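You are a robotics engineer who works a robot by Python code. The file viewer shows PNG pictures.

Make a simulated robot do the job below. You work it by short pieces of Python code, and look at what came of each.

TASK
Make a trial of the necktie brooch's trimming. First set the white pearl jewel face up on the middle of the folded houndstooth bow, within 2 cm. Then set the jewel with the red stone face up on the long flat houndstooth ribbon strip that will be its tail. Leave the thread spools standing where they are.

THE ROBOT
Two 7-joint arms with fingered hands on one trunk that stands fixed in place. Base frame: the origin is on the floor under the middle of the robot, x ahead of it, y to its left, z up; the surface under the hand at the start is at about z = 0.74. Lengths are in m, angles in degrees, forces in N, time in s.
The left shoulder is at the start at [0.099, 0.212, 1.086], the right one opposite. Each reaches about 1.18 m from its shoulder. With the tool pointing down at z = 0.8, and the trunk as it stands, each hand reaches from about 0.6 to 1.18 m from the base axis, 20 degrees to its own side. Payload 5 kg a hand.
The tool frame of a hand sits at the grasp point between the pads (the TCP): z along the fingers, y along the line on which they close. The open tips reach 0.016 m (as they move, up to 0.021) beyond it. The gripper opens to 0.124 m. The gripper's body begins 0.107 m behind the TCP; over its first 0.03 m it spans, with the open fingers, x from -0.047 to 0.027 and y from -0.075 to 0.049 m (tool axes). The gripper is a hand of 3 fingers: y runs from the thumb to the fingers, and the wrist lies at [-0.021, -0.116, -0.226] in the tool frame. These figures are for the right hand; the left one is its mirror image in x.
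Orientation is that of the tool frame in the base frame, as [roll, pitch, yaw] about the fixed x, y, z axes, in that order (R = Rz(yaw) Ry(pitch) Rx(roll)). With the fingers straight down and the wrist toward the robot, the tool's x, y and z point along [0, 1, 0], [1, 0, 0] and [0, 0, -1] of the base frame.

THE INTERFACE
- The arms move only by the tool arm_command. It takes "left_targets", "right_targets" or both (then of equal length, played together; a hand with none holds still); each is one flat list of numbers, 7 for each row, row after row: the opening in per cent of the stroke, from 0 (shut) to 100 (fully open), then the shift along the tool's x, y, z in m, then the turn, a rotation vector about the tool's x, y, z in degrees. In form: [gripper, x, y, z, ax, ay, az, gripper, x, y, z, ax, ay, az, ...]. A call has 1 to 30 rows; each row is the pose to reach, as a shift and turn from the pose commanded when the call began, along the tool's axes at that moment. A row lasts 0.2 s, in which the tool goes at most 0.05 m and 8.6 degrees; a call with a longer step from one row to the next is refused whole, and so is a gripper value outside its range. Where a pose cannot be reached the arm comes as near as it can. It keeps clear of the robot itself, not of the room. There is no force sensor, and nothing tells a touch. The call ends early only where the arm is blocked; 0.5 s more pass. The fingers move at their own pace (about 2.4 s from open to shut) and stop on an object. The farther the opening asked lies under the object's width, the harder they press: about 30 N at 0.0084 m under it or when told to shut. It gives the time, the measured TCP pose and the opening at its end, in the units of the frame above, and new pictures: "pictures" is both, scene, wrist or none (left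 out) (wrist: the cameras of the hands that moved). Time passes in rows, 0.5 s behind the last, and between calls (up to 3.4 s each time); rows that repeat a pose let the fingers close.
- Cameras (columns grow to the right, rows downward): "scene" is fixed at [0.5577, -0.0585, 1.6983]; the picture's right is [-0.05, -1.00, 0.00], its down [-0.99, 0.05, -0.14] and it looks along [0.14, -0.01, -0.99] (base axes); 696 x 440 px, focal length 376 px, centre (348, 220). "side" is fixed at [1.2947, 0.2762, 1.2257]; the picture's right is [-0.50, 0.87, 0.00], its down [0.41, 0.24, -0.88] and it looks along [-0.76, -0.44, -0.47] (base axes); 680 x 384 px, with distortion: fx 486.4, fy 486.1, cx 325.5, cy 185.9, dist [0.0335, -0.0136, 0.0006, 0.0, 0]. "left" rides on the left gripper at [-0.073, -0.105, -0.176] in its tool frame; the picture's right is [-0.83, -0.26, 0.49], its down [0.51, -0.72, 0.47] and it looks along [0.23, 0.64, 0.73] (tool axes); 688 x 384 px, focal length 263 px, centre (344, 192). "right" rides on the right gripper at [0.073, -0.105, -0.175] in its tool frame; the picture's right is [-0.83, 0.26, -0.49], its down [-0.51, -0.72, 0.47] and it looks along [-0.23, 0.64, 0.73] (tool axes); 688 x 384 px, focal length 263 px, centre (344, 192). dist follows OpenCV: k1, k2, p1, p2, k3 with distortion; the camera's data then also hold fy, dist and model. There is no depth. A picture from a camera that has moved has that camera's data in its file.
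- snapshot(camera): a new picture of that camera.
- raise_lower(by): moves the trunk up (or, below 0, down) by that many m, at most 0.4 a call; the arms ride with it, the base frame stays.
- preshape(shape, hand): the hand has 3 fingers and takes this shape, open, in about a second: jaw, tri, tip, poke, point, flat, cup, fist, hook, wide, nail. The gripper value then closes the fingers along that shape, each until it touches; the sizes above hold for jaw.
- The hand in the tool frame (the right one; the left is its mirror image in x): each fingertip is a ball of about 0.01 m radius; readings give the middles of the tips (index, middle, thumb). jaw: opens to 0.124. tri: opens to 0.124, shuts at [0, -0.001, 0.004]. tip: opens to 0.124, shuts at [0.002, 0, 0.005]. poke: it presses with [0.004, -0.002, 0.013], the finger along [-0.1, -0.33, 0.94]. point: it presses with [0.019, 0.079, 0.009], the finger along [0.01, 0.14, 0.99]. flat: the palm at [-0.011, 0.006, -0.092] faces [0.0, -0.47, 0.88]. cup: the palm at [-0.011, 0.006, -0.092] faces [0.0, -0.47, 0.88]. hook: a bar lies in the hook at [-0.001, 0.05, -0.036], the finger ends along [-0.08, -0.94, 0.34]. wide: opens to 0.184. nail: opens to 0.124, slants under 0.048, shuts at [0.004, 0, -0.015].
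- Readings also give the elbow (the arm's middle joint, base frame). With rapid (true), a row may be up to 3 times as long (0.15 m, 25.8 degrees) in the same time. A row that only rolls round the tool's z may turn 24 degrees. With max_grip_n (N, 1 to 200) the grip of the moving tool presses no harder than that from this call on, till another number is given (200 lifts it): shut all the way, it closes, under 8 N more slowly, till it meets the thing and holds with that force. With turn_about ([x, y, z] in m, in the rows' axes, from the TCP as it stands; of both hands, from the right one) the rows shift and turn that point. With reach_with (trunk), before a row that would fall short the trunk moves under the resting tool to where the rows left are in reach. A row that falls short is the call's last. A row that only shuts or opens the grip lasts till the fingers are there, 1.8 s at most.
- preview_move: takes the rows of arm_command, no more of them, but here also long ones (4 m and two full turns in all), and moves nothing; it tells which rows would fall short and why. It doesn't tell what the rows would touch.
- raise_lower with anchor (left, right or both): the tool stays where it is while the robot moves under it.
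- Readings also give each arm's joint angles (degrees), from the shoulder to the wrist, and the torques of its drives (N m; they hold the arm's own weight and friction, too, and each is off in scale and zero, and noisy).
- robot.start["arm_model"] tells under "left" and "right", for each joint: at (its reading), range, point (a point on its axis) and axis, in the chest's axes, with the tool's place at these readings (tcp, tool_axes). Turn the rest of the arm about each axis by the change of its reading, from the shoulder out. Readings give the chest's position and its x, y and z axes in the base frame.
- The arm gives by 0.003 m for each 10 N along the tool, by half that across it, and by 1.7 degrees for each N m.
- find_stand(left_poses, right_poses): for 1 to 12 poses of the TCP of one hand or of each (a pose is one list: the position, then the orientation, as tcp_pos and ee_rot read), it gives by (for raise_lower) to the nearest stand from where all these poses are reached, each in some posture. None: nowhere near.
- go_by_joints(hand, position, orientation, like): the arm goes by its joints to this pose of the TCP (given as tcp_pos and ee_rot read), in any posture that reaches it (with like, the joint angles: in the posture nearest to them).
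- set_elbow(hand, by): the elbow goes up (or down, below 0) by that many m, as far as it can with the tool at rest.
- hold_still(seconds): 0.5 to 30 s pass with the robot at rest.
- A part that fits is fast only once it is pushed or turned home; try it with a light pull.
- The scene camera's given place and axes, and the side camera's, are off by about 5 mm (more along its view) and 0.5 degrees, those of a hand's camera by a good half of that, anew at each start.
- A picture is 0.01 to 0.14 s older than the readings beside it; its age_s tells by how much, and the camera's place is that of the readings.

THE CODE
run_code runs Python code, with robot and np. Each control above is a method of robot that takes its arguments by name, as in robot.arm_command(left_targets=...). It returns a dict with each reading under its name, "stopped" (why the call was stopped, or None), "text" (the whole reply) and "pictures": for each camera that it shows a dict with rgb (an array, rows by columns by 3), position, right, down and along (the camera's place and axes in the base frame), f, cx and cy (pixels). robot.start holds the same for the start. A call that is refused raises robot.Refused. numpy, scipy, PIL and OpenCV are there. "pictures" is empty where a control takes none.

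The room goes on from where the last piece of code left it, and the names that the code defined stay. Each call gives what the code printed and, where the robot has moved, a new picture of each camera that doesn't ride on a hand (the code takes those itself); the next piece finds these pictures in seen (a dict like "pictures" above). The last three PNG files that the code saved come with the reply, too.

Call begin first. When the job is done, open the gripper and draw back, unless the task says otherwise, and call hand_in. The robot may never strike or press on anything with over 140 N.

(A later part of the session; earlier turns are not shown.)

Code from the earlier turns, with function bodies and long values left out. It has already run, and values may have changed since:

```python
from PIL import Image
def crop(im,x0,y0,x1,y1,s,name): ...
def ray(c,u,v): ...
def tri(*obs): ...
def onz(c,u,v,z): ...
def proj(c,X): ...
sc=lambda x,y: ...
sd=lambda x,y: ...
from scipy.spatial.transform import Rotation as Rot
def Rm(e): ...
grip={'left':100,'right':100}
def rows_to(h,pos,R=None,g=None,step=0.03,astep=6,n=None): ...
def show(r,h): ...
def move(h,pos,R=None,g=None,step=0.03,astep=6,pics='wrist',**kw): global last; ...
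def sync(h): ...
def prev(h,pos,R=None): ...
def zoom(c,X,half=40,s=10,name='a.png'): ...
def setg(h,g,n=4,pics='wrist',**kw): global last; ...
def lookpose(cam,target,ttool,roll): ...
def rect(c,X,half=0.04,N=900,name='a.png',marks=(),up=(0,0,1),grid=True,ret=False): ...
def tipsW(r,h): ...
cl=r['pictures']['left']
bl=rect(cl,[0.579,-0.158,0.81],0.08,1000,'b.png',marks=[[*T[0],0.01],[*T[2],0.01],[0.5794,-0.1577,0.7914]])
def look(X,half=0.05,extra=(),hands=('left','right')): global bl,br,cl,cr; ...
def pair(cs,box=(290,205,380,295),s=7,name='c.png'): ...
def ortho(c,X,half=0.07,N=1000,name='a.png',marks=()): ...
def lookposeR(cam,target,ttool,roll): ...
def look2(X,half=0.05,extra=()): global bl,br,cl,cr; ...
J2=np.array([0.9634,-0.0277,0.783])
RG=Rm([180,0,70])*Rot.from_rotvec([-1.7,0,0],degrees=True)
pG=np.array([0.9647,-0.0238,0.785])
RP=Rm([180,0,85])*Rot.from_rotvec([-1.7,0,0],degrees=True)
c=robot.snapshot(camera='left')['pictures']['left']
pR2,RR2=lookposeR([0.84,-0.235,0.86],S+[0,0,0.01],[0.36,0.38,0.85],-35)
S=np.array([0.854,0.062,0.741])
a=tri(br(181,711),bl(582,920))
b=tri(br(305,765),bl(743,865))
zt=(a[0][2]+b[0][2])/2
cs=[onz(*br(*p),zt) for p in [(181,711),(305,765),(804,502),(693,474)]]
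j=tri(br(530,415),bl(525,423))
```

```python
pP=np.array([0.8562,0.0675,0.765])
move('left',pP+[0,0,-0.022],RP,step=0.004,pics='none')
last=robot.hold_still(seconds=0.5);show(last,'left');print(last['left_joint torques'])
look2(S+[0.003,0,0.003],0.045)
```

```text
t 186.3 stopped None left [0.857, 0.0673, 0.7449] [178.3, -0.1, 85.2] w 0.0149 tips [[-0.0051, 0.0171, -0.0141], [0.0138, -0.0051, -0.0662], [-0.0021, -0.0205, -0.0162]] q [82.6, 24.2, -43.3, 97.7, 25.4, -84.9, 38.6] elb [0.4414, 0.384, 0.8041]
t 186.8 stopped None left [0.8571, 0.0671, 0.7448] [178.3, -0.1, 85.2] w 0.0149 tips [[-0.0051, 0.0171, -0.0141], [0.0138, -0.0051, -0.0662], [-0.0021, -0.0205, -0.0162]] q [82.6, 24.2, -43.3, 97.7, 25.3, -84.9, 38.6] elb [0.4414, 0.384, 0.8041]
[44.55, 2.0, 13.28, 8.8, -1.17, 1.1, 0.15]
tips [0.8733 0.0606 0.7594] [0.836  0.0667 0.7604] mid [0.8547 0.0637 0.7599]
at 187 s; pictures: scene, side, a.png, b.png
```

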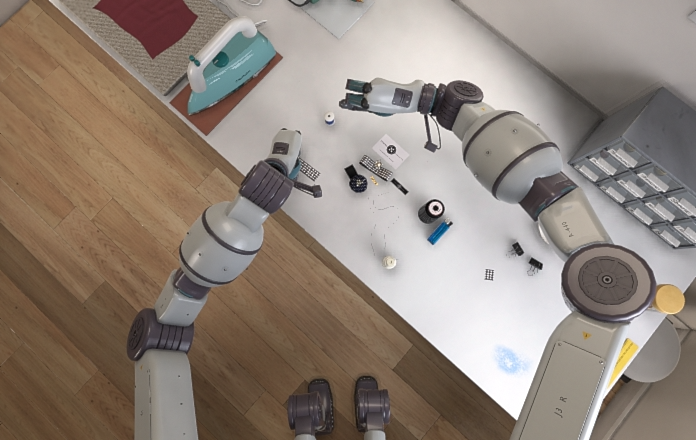

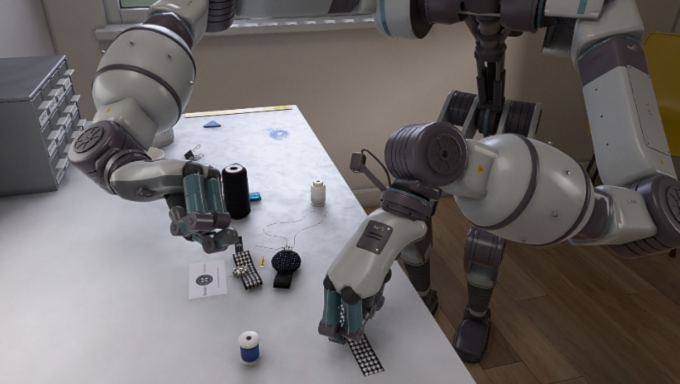

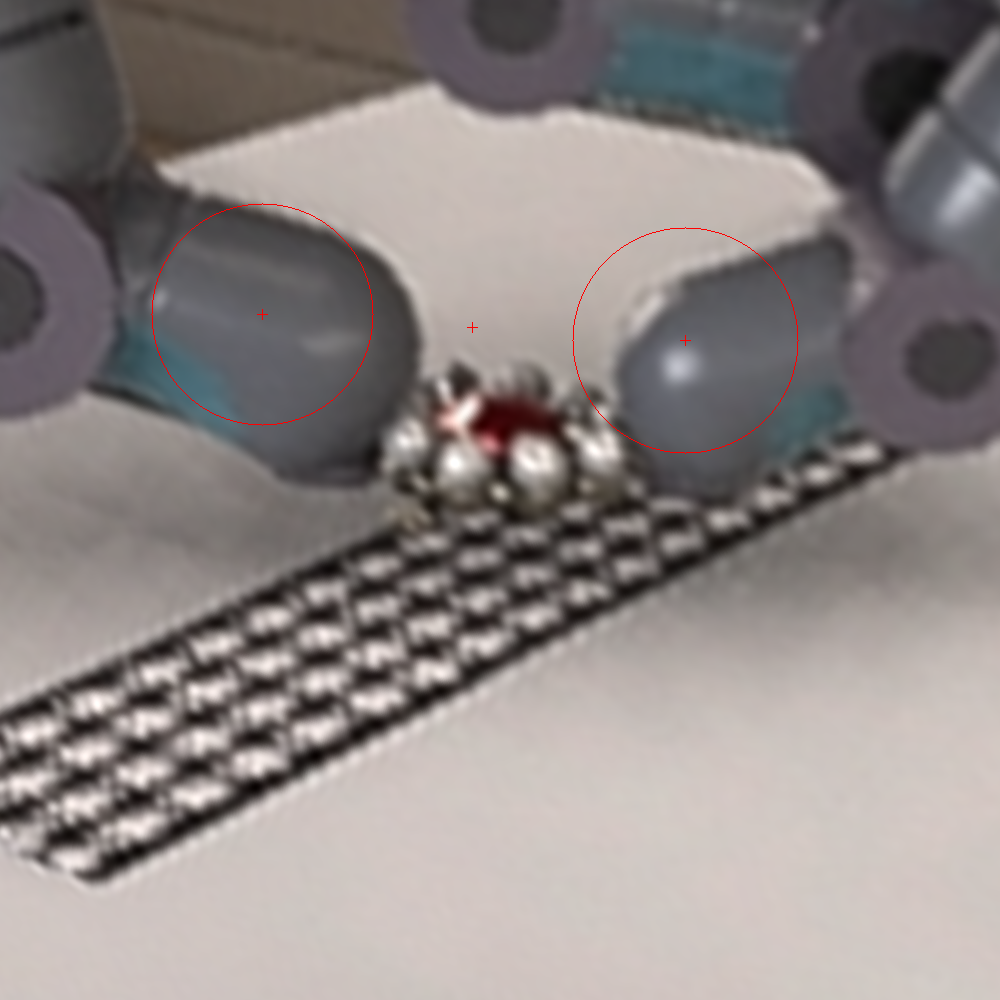

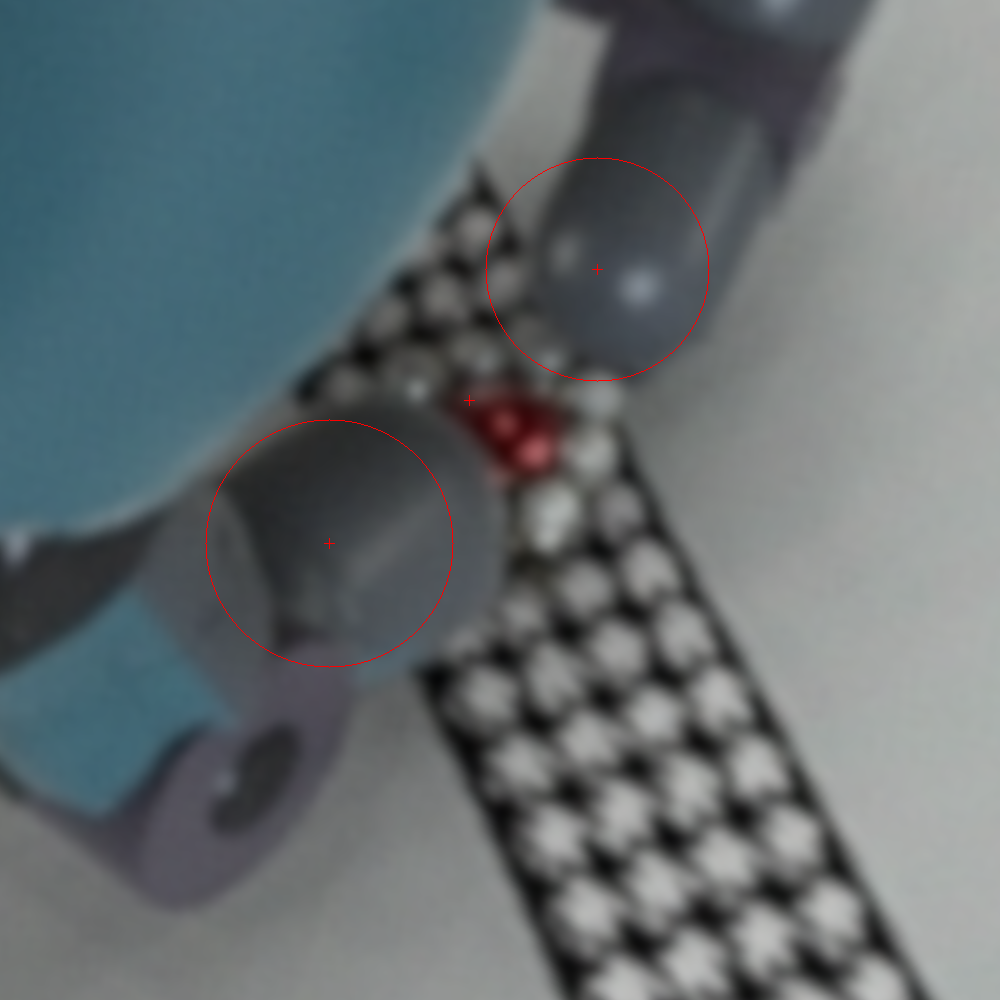

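```python
move('left',pP+[0,0,-0.028],RP,step=0.0015,pics='none')
last=robot.hold_still(seconds=0.5);show(last,'left');print(last['left_joint torques'])
look2(S+[0.003,0,0.003],0.045)
```

```text
t 187.9 stopped None left [0.8563, 0.069, 0.7386] [178.3, -0.1, 85.2] w 0.0149 tips [[-0.0051, 0.0171, -0.0141], [0.0138, -0.0051, -0.0662], [-0.0021, -0.0205, -0.0162]] q [82.2, 24.3, -43.4, 97.6, 25.1, -84.4, 38.7] elb [0.4389, 0.3876, 0.7998]
t 188.4 stopped None left [0.8563, 0.069, 0.7387] [178.3, -0.1, 85.2] w 0.0149 tips [[-0.0051, 0.0171, -0.0141], [0.0138, -0.0051, -0.0662], [-0.0021, -0.0205, -0.0162]] q [82.2, 24.3, -43.4, 97.6, 25.0, -84.4, 38.7] elb [0.4389, 0.3876, 0.7998]
[43.52, 2.43, 13.45, 9.0, -1.12, 1.14, -0.01]
tips [0.8725 0.0625 0.7533] [0.8352 0.0686 0.7543] mid [0.8539 0.0656 0.7538]
at 188 s; pictures: scene, side, a.png, b.png
```

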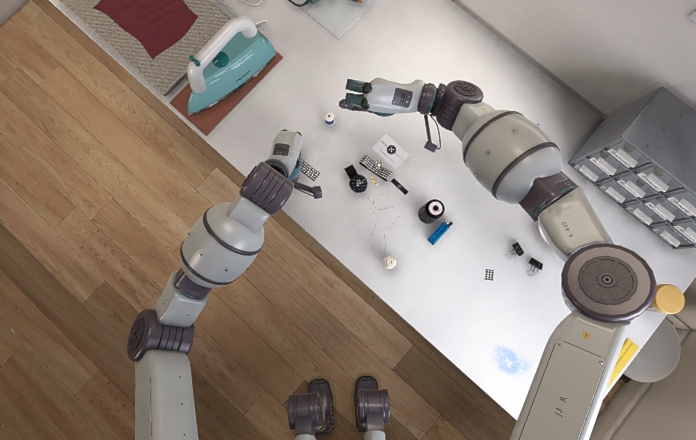

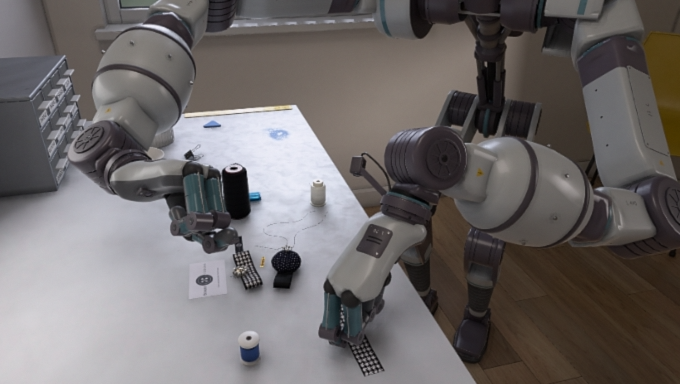

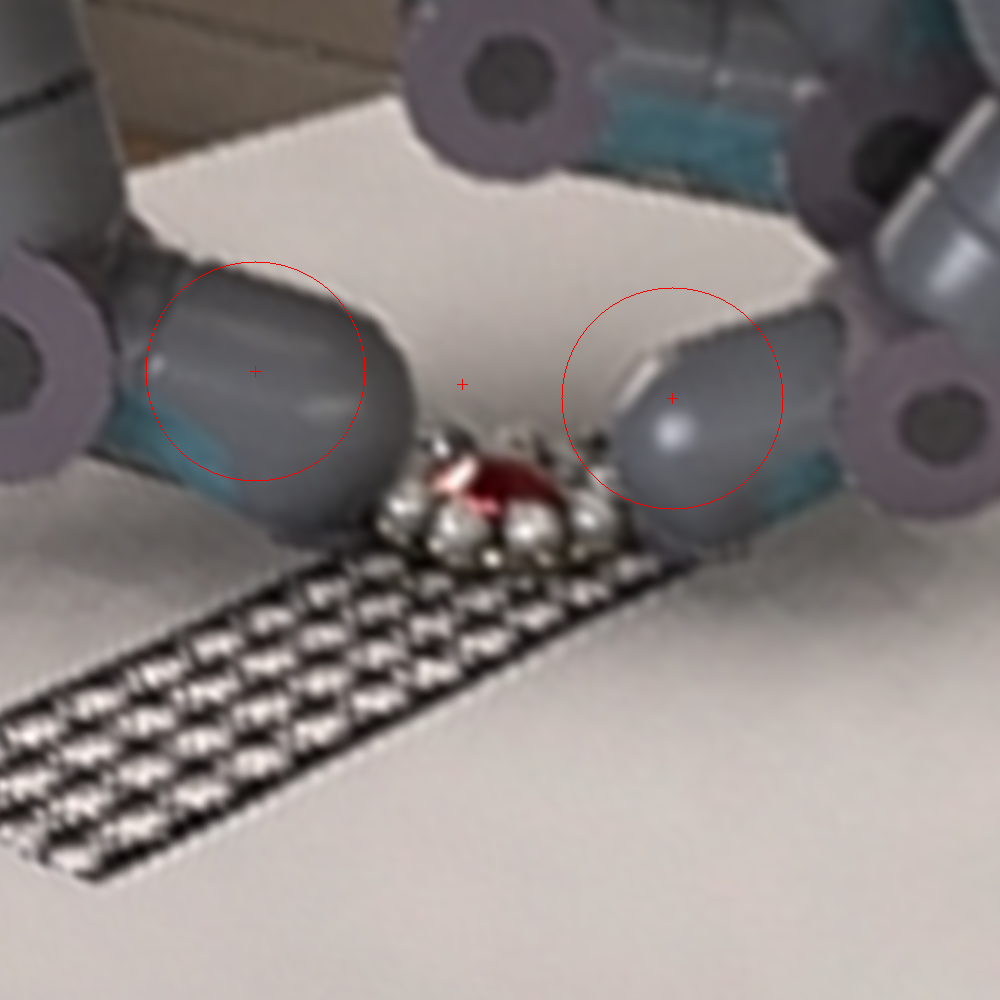

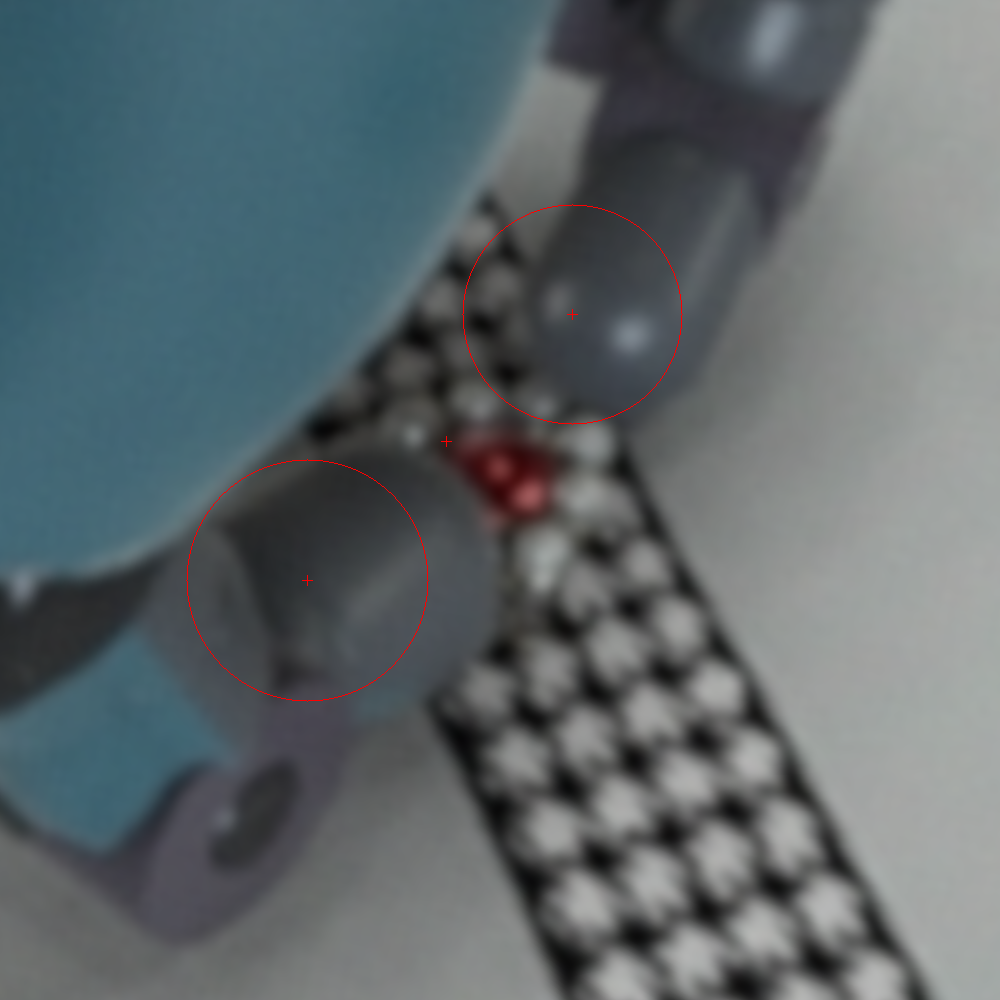

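```python
move('left',pP+[0,-0.0005,-0.0295],RP,step=0.0008,pics='none')
last=robot.hold_still(seconds=0.5);show(last,'left');print(last['left_joint torques'])
last=robot.arm_command(left_targets=[x for g in (14,18,22,26,26) for x in (g,0,0,0,0,0,0)],pictures='none');grip['left']=26;show(last,'left')
look2(S+[0.003,0,0.003],0.045)
```

```text
t 189.0 stopped None left [0.8564, 0.0667, 0.7365] [178.3, -0.1, 85.2] w 0.0149 tips [[-0.0051, 0.0171, -0.0141], [0.0138, -0.0051, -0.0662], [-0.0021, -0.0205, -0.0162]] q [82.1, 24.2, -43.4, 97.5, 24.9, -84.3, 38.7] elb [0.436, 0.3841, 0.7998]
t 189.7 stopped None left [0.8564, 0.0668, 0.7365] [178.3, -0.1, 85.2] w 0.0149 tips [[-0.0051, 0.0171, -0.0141], [0.0138, -0.0051, -0.0662], [-0.0021, -0.0205, -0.0162]] q [82.1, 24.2, -43.4, 97.5, 24.9, -84.3, 38.7] elb [0.436, 0.3841, 0.7998]
[42.78, 2.7, 13.13, 8.8, -1.07, 1.12, -0.03]
t 191.6 stopped None left [0.8564, 0.0668, 0.7363] [178.3, -0.1, 85.2] w 0.0309 tips [[-0.0052, 0.0261, -0.014], [0.0129, -0.0041, -0.0566], [-0.0033, -0.0271, -0.0164]] q [82.1, 24.2, -43.5, 97.5, 24.9, -84.3, 38.7] elb [0.436, 0.3841, 0.7998]
tips [0.8815 0.0594 0.7511] [0.8286 0.0658 0.7519] mid [0.8551 0.0626 0.7515]
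at 192 s; pictures: scene, side, a.png, b.png
```

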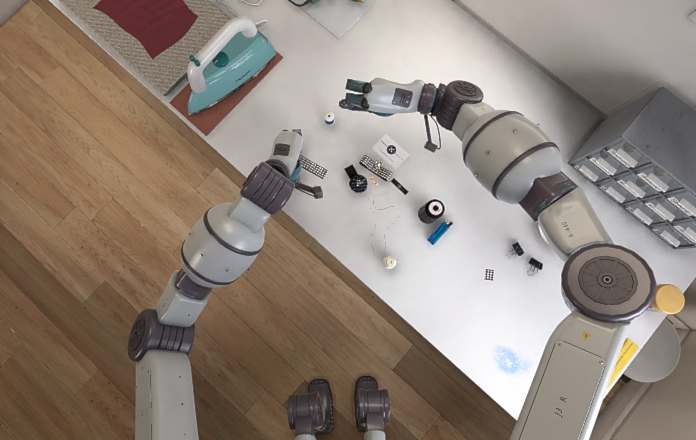

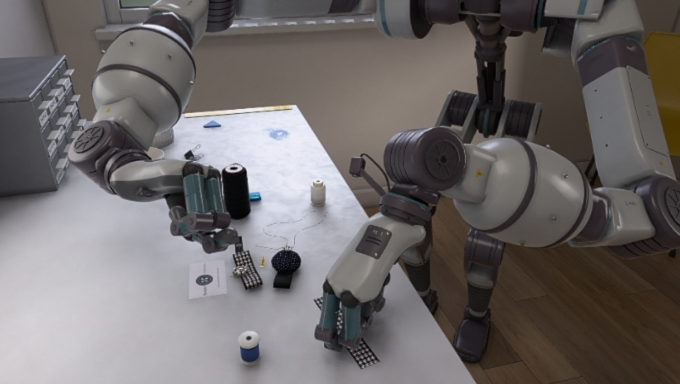

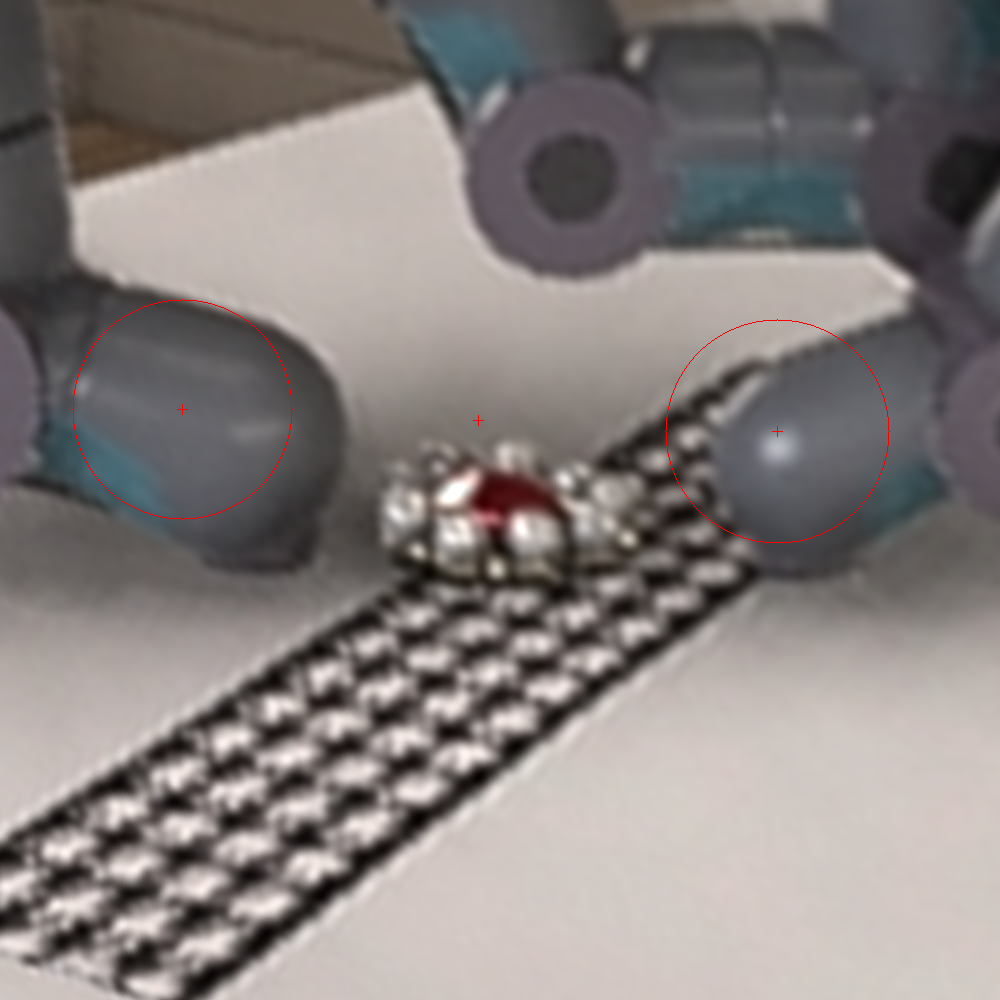

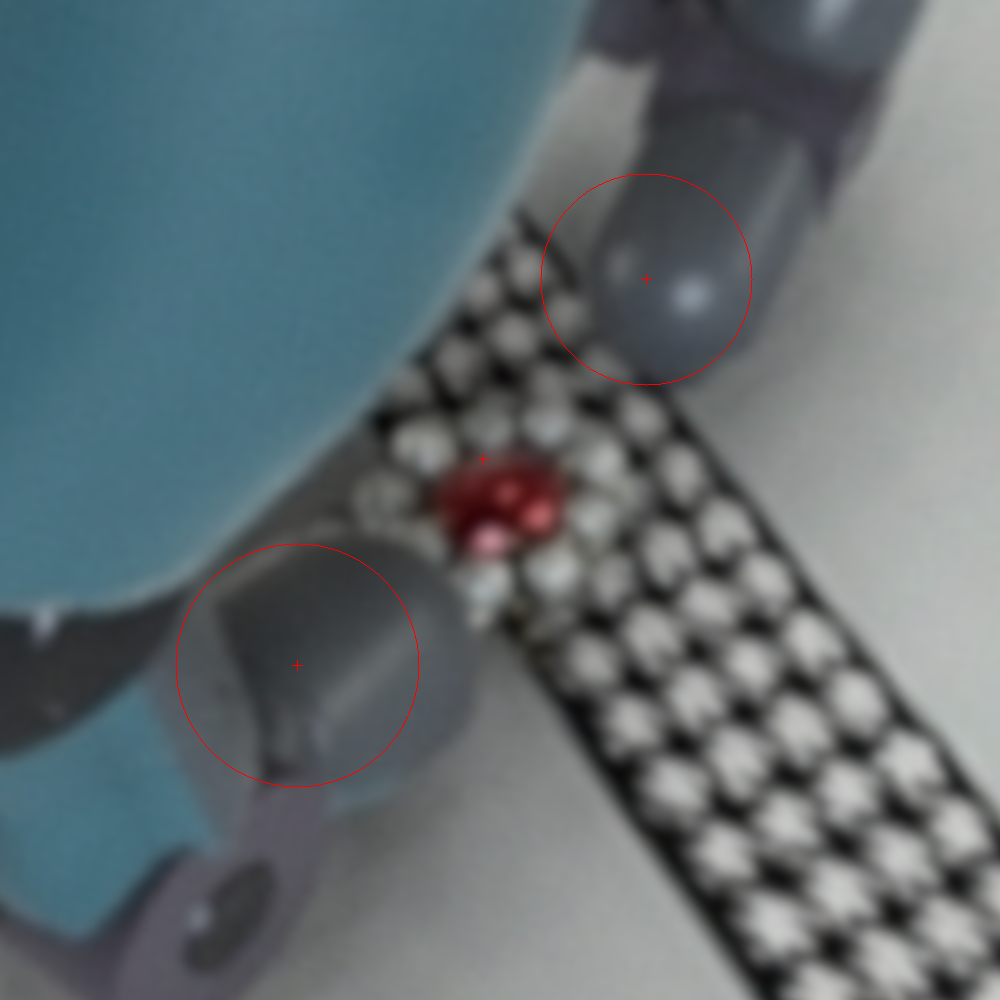

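```python
move('left',pP+[0,-0.0005,-0.005],RP,step=0.004,pics='none')
move('left',[0.885,0.115,0.81],RP,step=0.015,pics='none')
last=robot.hold_still(seconds=0.5)
look2(S+[0.003,0,0.003],0.085)
ortho(cl,[0.857,0.062,0.740],0.09,name='c.png',marks=[[0.857,0.062,0.74]])
```

```text
t 193.3 stopped None left [0.856, 0.0674, 0.7627] [178.3, -0.1, 85.2] w 0.0309 tips [[-0.0052, 0.0261, -0.014], [0.0129, -0.0041, -0.0566], [-0.0033, -0.0271, -0.0164]] q [83.5, 24.0, -42.7, 98.3, 25.9, -86.5, 38.4] elb [0.446, 0.3811, 0.8079]
t 194.9 stopped None left [0.8848, 0.1146, 0.8112] [178.4, -0.1, 85.2] w 0.0309 tips [[-0.0052, 0.0261, -0.014], [0.0129, -0.0041, -0.0566], [-0.0033, -0.0271, -0.0164]] q [87.3, 26.0, -39.1, 95.6, 30.6, -87.5, 33.6] elb [0.4606, 0.4007, 0.8385]
tips [0.9099 0.1072 0.8259] [0.857  0.1136 0.8267] mid [0.8835 0.1104 0.8263]
at 195 s; pictures: scene, side, a.png, b.png, c.png
```

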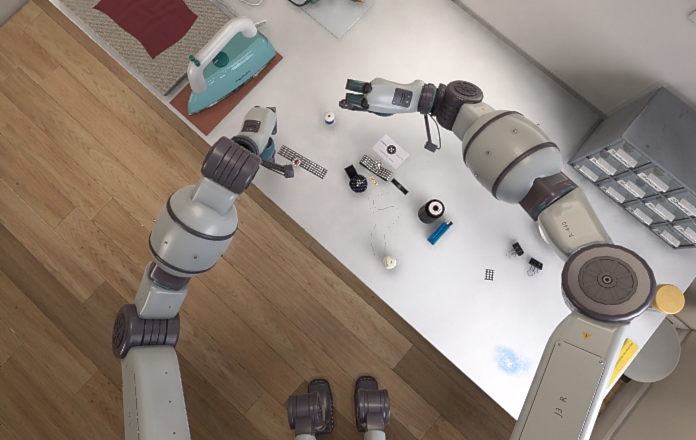

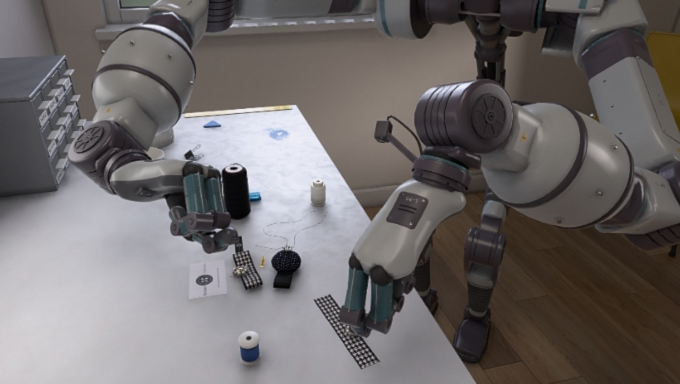

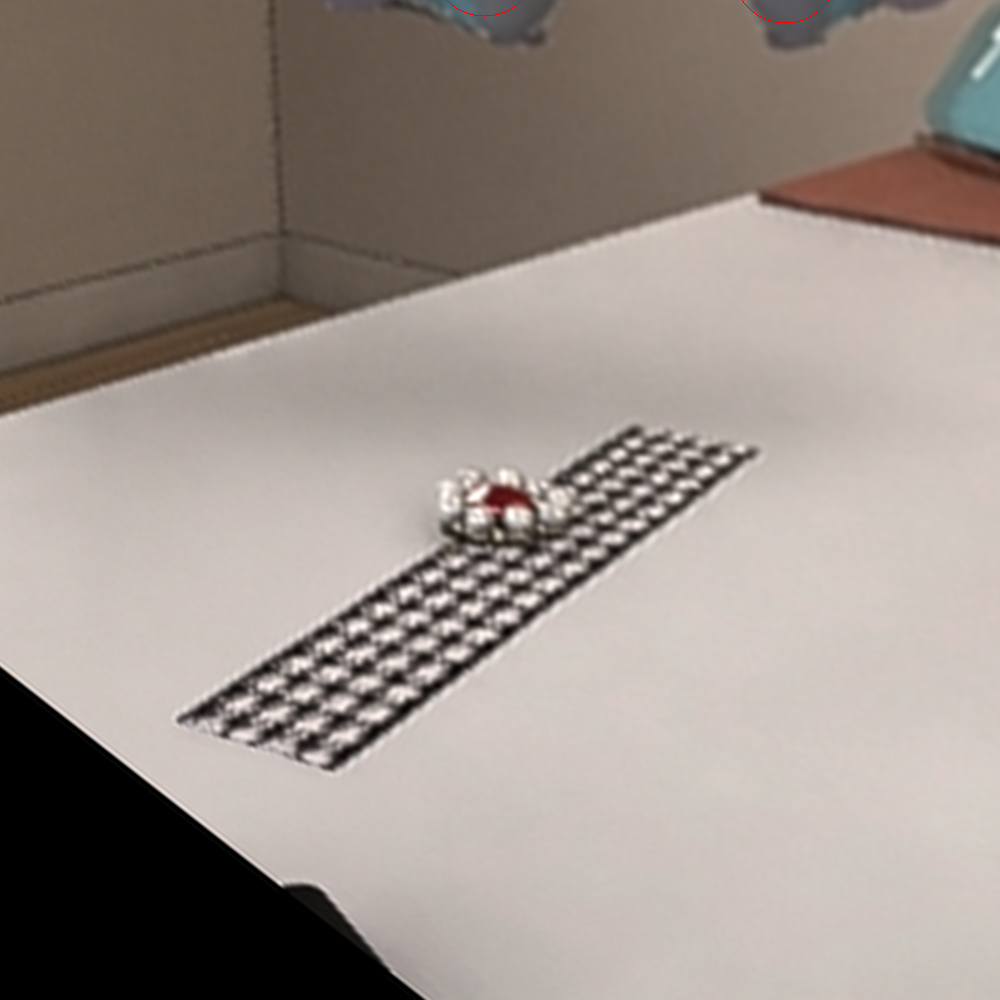

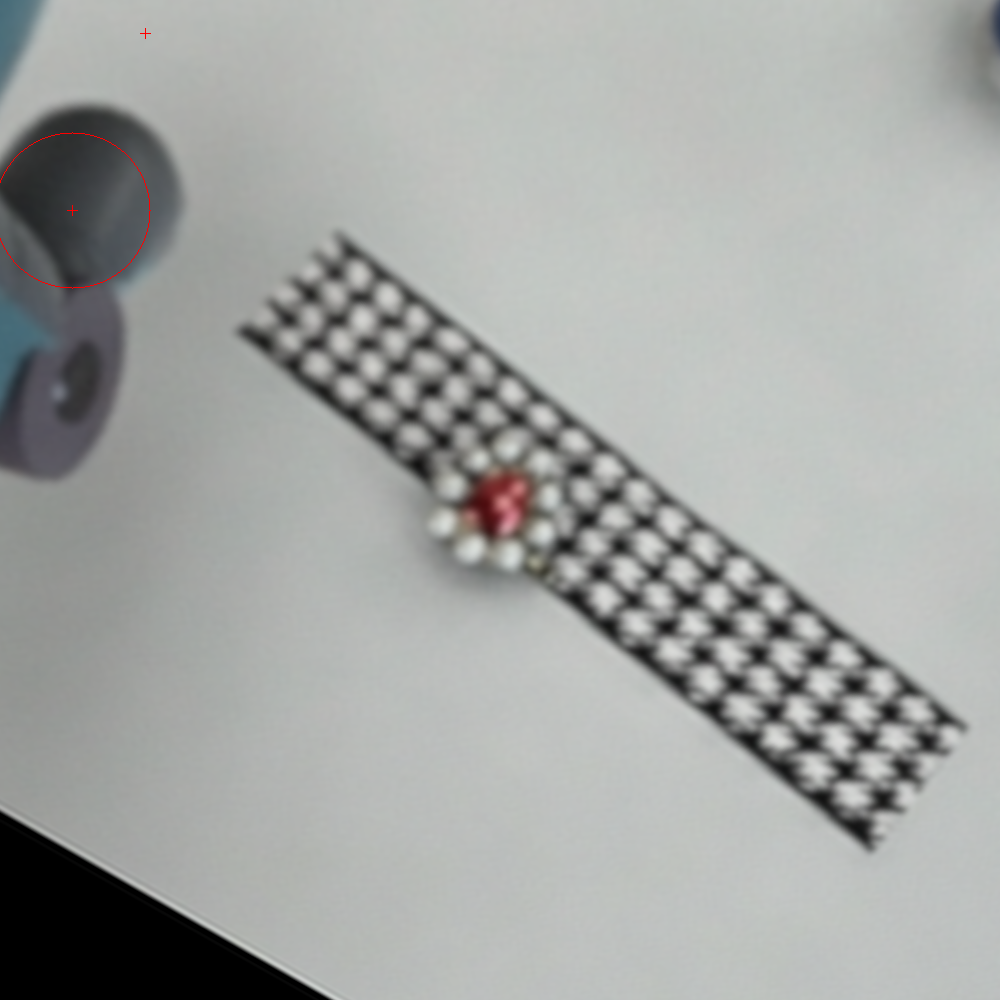

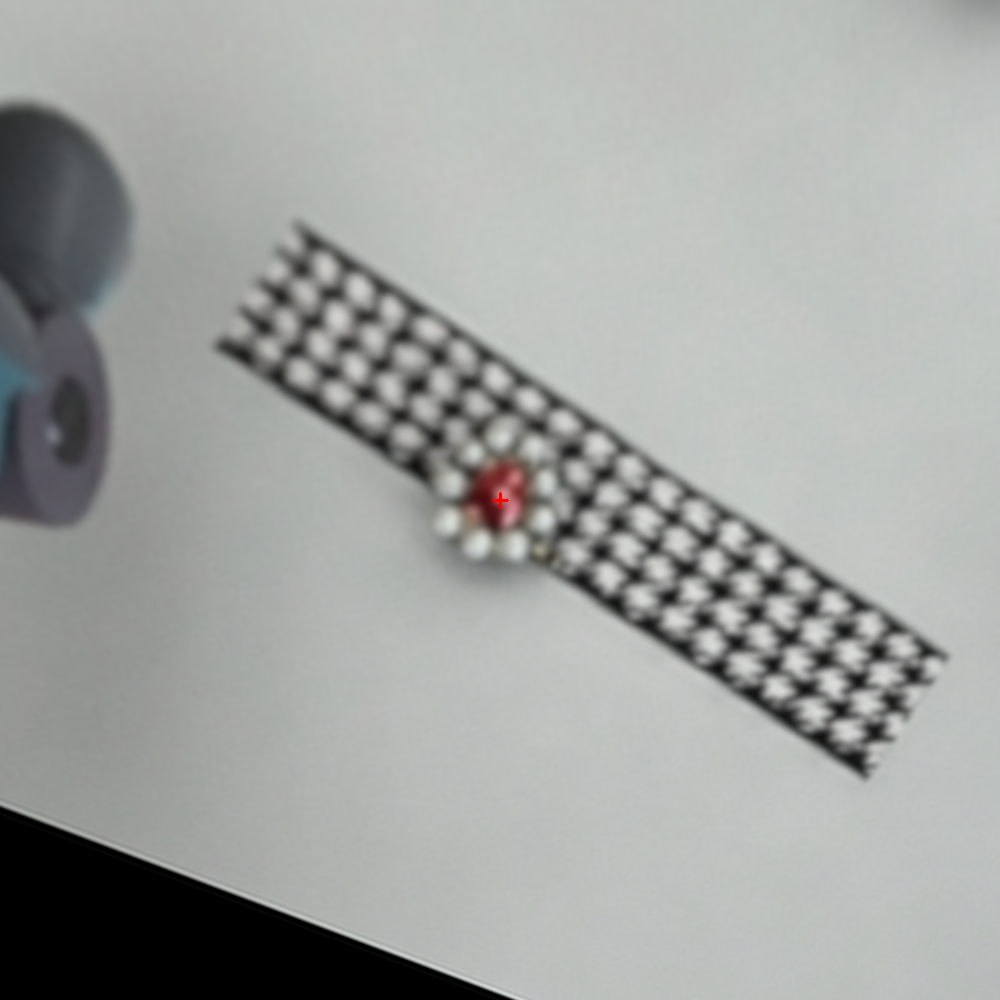

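```python
RQ=Rm([180,0,60])*Rot.from_rotvec([-2.0,0,0],degrees=True)
J3=np.array([0.8535,0.0635,0.747])
off=RQ.apply([-0.0038,-0.0012,-0.0152]);print(off)
setg('left',29,3,pics='none')
pQ=np.array([J3[0]-off[0],J3[1]-off[1],0.750])
move('left',pQ+[0,0,0.025],RQ,step=0.015,astep=4,pics='none')
move('left',pQ,RQ,step=0.005,pics='none')
last=robot.hold_still(seconds=0.5);show(last,'left')
look2(J3+[0,0,0.003],0.045,extra=[J3])
```

```text
[-0.003398   -0.00242603  0.01514886]
t 196.4 stopped None left [0.8849, 0.1146, 0.8111] [178.3, -0.1, 85.2] w 0.0367 tips [[-0.0043, 0.0284, -0.0148], [0.0129, -0.0041, -0.0566], [-0.0032, -0.0292, -0.016]] q [87.3, 26.0, -39.2, 95.6, 30.5, -87.5, 33.6] elb [0.4606, 0.4007, 0.8385]
t 198.3 stopped None left [0.8563, 0.0656, 0.778] [178.0, 0.1, 59.9] w 0.0367 tips [[-0.0043, 0.0284, -0.0148], [0.0129, -0.0041, -0.0566], [-0.0032, -0.0292, -0.016]] q [85.3, 27.1, -41.1, 95.7, 44.3, -77.6, 12.9] elb [0.4439, 0.4111, 0.8244]
t 199.8 stopped None left [0.8563, 0.0658, 0.7514] [178.0, 0.0, 60.0] w 0.0367 tips [[-0.0043, 0.0284, -0.0148], [0.0129, -0.0041, -0.0566], [-0.0032, -0.0292, -0.016]] q [83.7, 27.0, -41.4, 94.8, 43.3, -75.5, 12.3] elb [0.4381, 0.4074, 0.8146]
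t 200.3 stopped None left [0.8562, 0.0656, 0.7518] [178.0, 0.1, 60.0] w 0.0367 tips [[-0.0043, 0.0284, -0.0148], [0.0129, -0.0041, -0.0566], [-0.0032, -0.0292, -0.016]] q [83.7, 27.0, -41.4, 94.8, 43.3, -75.5, 12.3] elb [0.4381, 0.4074, 0.8146]
tips [0.8782 0.048  0.7676] [0.8289 0.0777 0.7668] mid [0.8535 0.0628 0.7672]
at 200 s; pictures: scene, side, a.png, b.png
```

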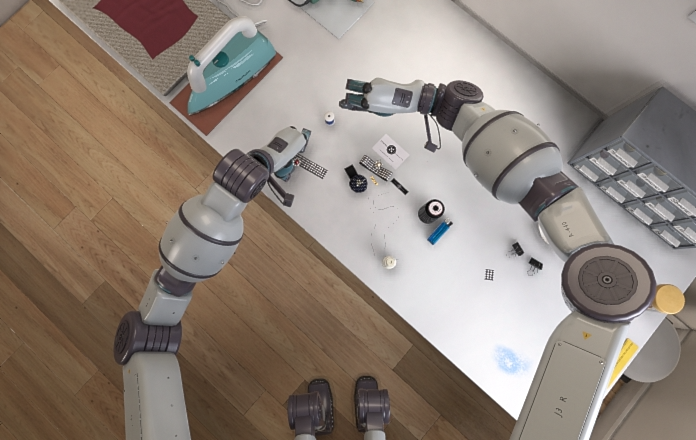

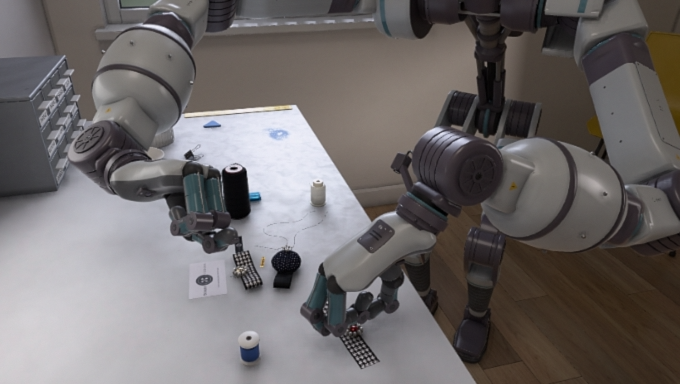

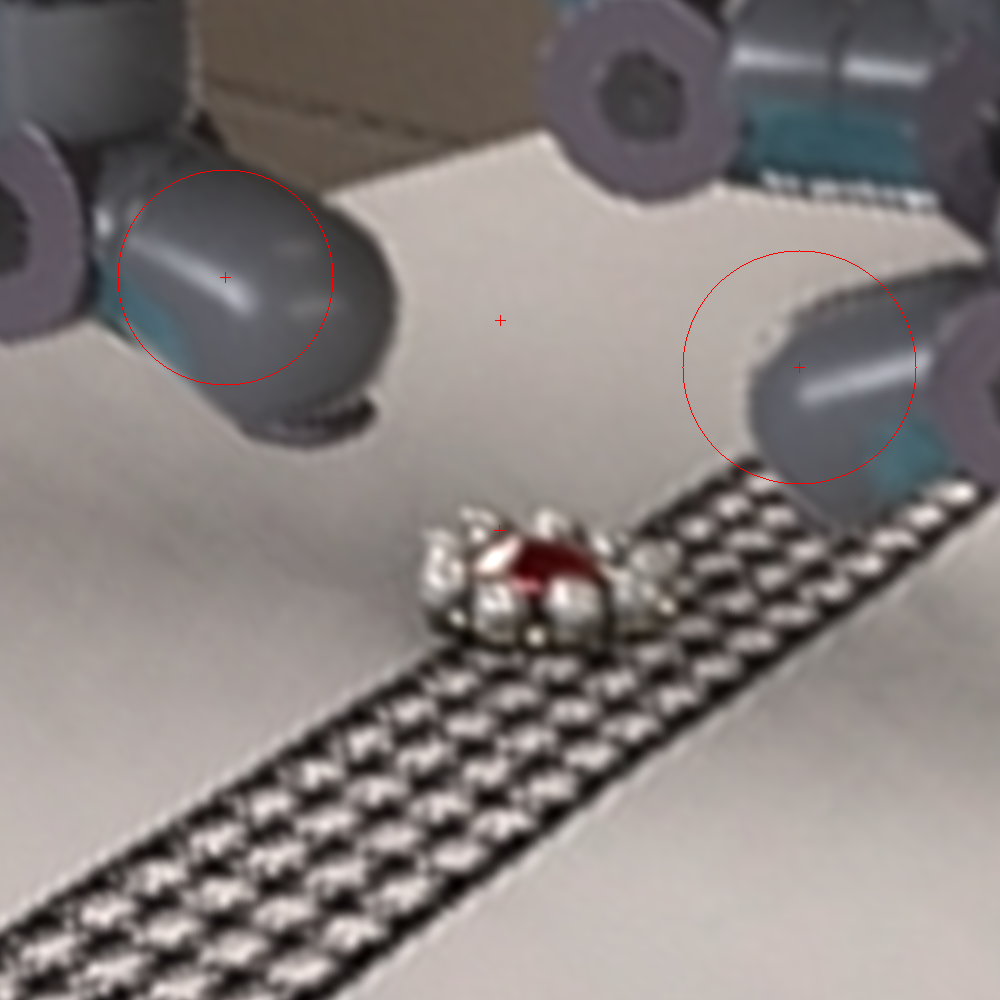

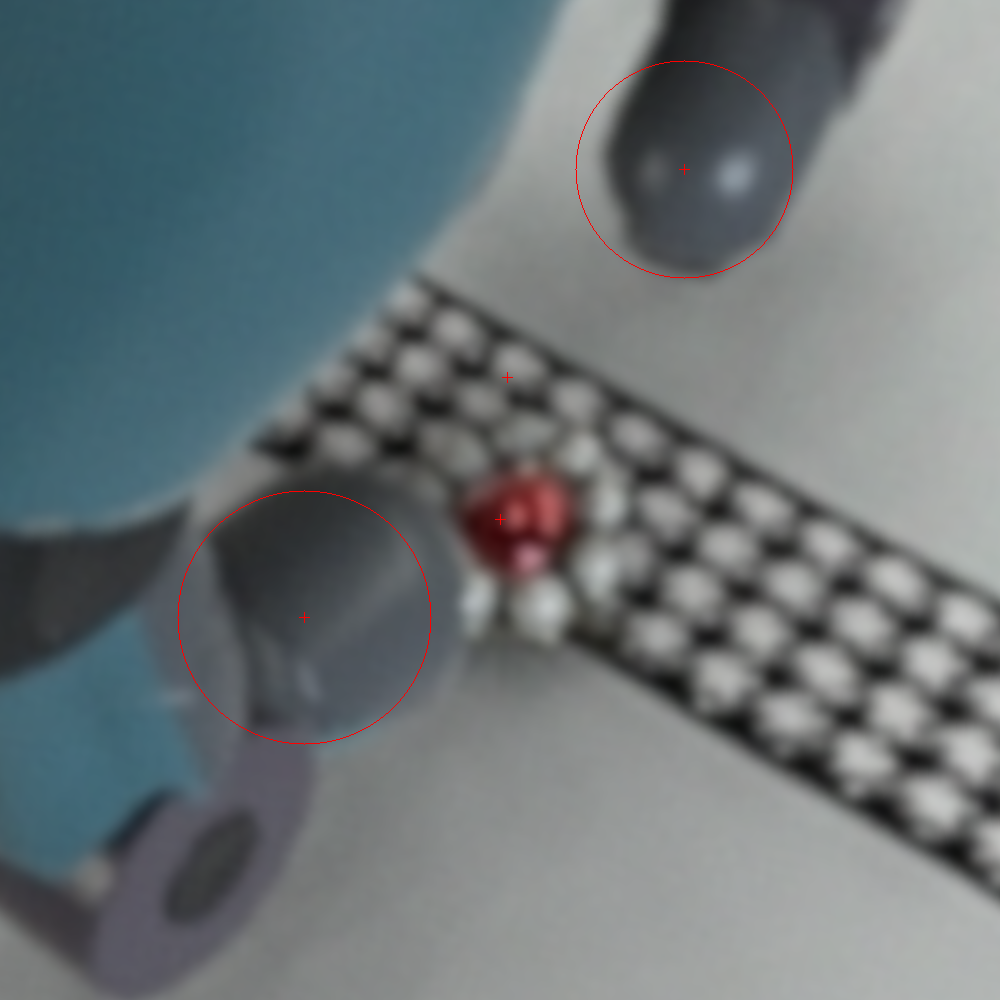

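```python
th=tri(br(292,305),bl(338,597));ix=tri(br(845,408),bl(703,163));j=tri(br(548,568),bl(515,525))
print(th,ix,j,(th[0]+ix[0])/2-j[0])
print('nail tips',tri(br(340,418),bl(400,560)))
```

```text
(array([0.8341, 0.0759, 0.764 ]), [0.0011, 0.0011]) (array([0.8819, 0.046 , 0.7647]), [0.0001, 0.0001]) (array([0.857 , 0.0624, 0.7431]), [0.001, 0.001]) [ 0.001   -0.00145  0.02125]
nail tips (array([0.8403, 0.0711, 0.7562]), [0.0015, 0.0015])
at 200 s; pictures: none, as the robot has not moved
```

```python
pQ=pQ+[-0.0006,0.0012,0]
move('left',pQ+[0,0,-0.012],RQ,step=0.003,pics='none')
setg('left',23,4,pics='none')
look2(J3,0.035,extra=[J3])
```

```text
t 201.6 stopped None left [0.856, 0.0674, 0.7393] [178.0, 0.1, 60.0] w 0.0367 tips [[-0.0043, 0.0284, -0.0148], [0.0129, -0.0041, -0.0566], [-0.0032, -0.0292, -0.016]] q [82.7, 27.1, -41.6, 94.6, 42.9, -74.5, 12.1] elb [0.4338, 0.4094, 0.8115]
t 203.2 stopped None left [0.8561, 0.0675, 0.7397] [178.0, 0.1, 60.0] w 0.0295 tips [[-0.0037, 0.0244, -0.0148], [0.0129, -0.0041, -0.0566], [-0.0026, -0.0255, -0.0172]] q [82.8, 27.1, -41.6, 94.6, 42.9, -74.5, 12.1] elb [0.4338, 0.4094, 0.8115]
tips [0.8749 0.0524 0.7553] [0.8322 0.0783 0.756 ] mid [0.8536 0.0654 0.7557]
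at 203 s; pictures: scene, side, a.png, b.png
```

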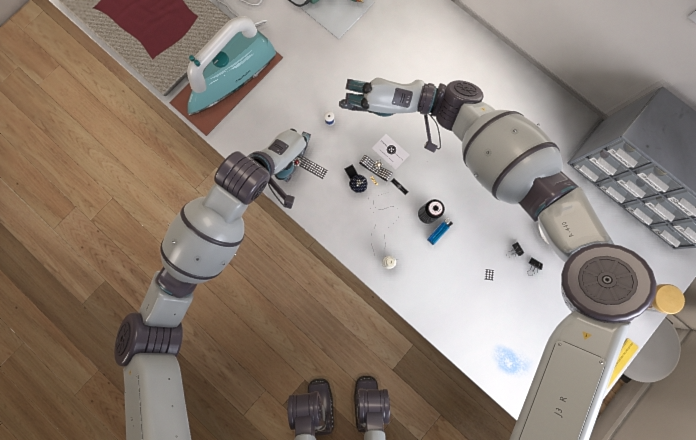

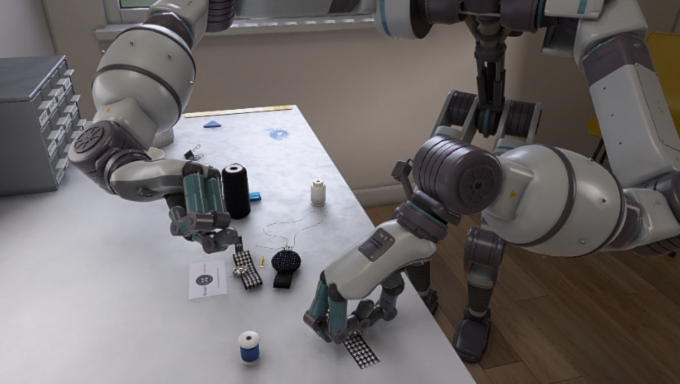

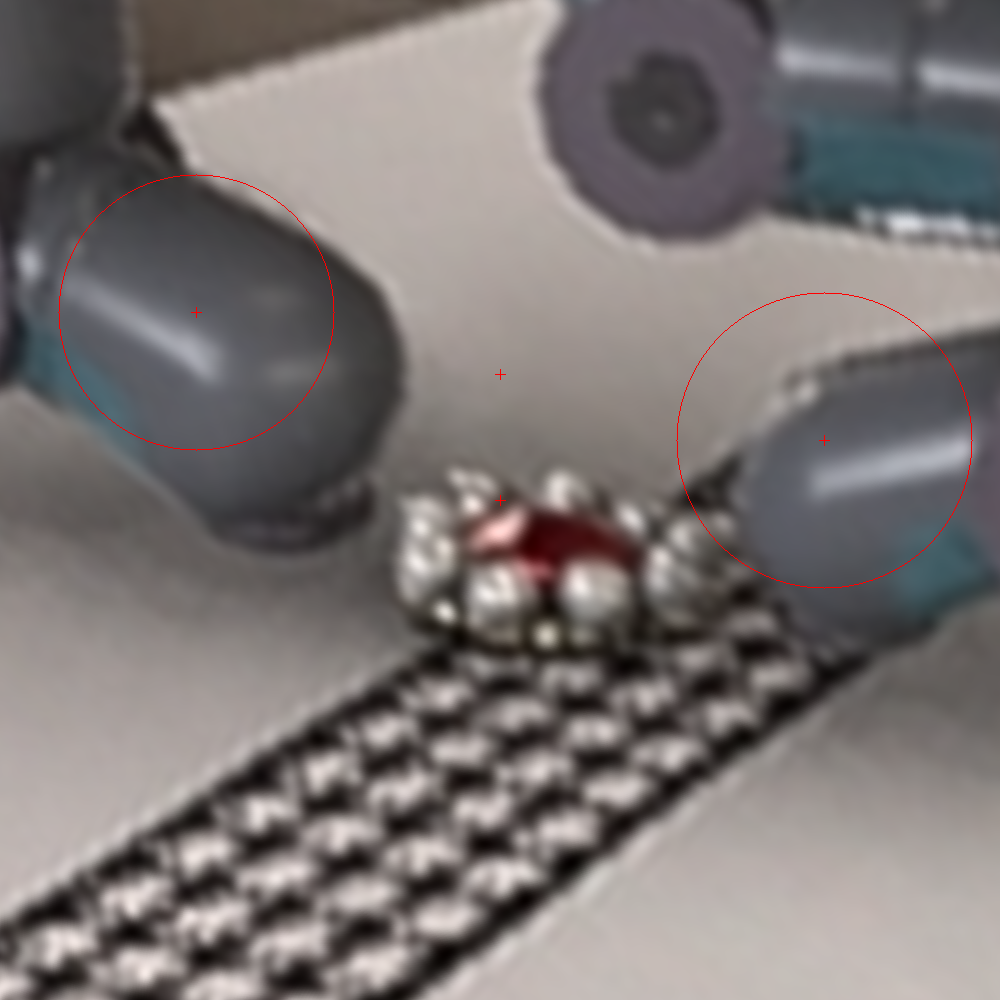

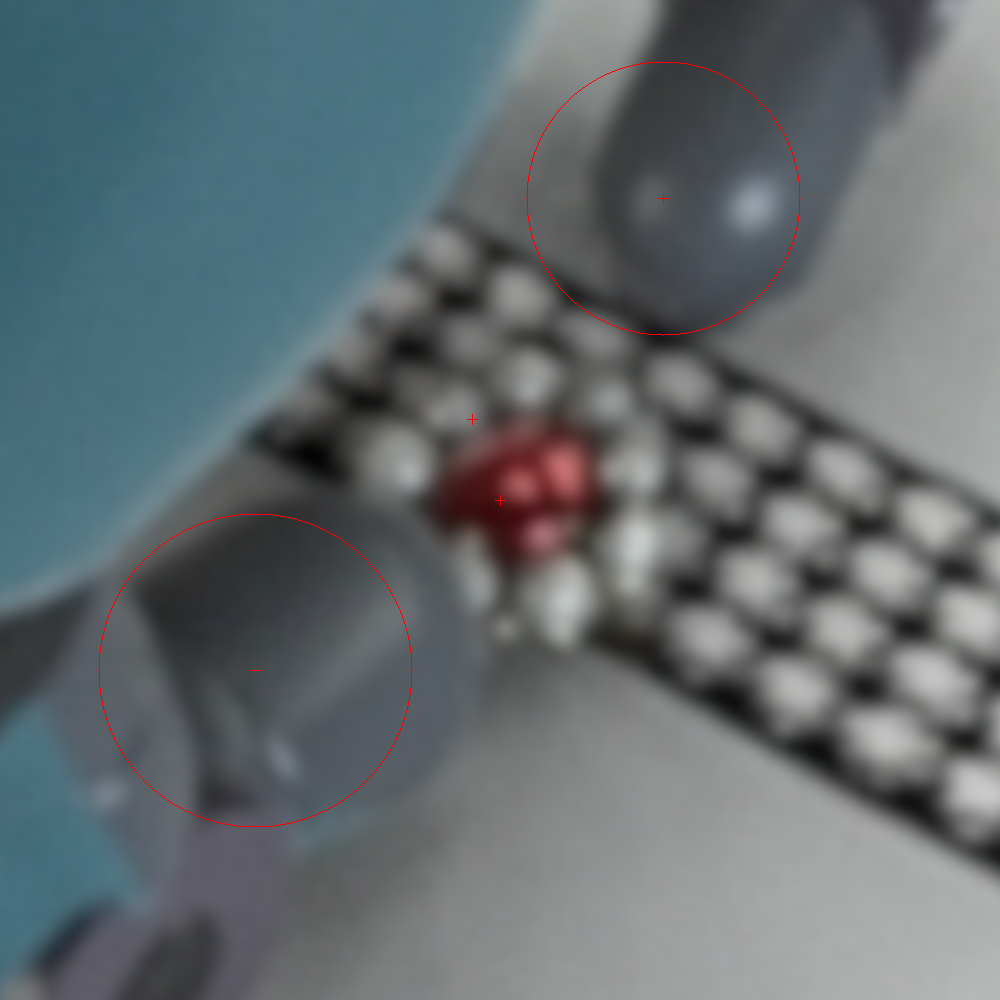

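```python
th=tri(br(268,375),bl(318,650));ix=tri(br(862,490),bl(712,195));j=tri(br(558,548),bl(520,490))
print(th,ix,j,(th[0]+ix[0])/2-j[0])
print('strip z',tri(br(615,790),bl(755,425)), tri(br(455,692),bl(705,640)))
```

```text
(array([0.837 , 0.0749, 0.7521]), [0.0003, 0.0003]) (array([0.8772, 0.0487, 0.7533]), [0.0002, 0.0002]) (array([0.8573, 0.0622, 0.7437]), [0.0002, 0.0002]) [-0.0002 -0.0004  0.009 ]
strip z (array([0.8637, 0.0439, 0.7369]), [0.0045, 0.0045]) (array([0.8492, 0.0489, 0.7383]), [0.0008, 0.0008])
at 203 s; pictures: none, as the robot has not moved
```

```python
RQ=Rm([180,0,60])*Rot.from_rotvec([-0.9,0,0],degrees=True)
move('left',pQ+[0.0003,0,-0.0144],RQ,step=0.001,pics='none')
last=robot.hold_still(seconds=0.5);show(last,'left')
cr0=robot.snapshot(camera='right')['pictures']['right'];rect(cr0,J3,0.035,1000,'c.png')
setg('left',0,8,pics='none',max_grip_n=4)
last=robot.hold_still(seconds=1.0);show(last,'left')
look2(J3,0.035)
```

```text
t 204.0 stopped None left [0.8557, 0.0663, 0.7368] [178.8, -0.1, 60.0] w 0.0295 tips [[-0.0037, 0.0244, -0.0148], [0.0129, -0.0041, -0.0566], [-0.0026, -0.0255, -0.0172]] q [83.1, 26.8, -41.9, 94.0, 43.0, -75.3, 12.0] elb [0.4352, 0.4031, 0.8124]
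t 204.5 stopped None left [0.8557, 0.0663, 0.7369] [178.8, -0.1, 60.0] w 0.0295 tips [[-0.0037, 0.0244, -0.0148], [0.0129, -0.0041, -0.0566], [-0.0026, -0.0255, -0.0172]] q [83.1, 26.8, -41.9, 94.0, 43.0, -75.2, 12.0] elb [0.4352, 0.4031, 0.8124]
t 206.9 stopped None left [0.8557, 0.0663, 0.7373] [178.8, -0.1, 60.0] w 0.0154 tips [[-0.0048, 0.0162, -0.014], [0.0129, -0.0043, -0.0648], [-0.0035, -0.02, -0.0161]] q [83.1, 26.8, -41.9, 94.1, 43.0, -75.3, 12.1] elb [0.4352, 0.4031, 0.8124]
t 207.9 stopped None left [0.8556, 0.0663, 0.7372] [178.8, -0.1, 60.0] w 0.0154 tips [[-0.0048, 0.0162, -0.014], [0.0129, -0.0043, -0.0648], [-0.0035, -0.02, -0.0161]] q [83.1, 26.8, -41.9, 94.1, 43.0, -75.3, 12.1] elb [0.4352, 0.4031, 0.8124]
tips [0.867  0.0542 0.7515] [0.8362 0.0734 0.7529] mid [0.8516 0.0638 0.7522]
at 208 s; pictures: scene, side, c.png, a.png, b.png
```

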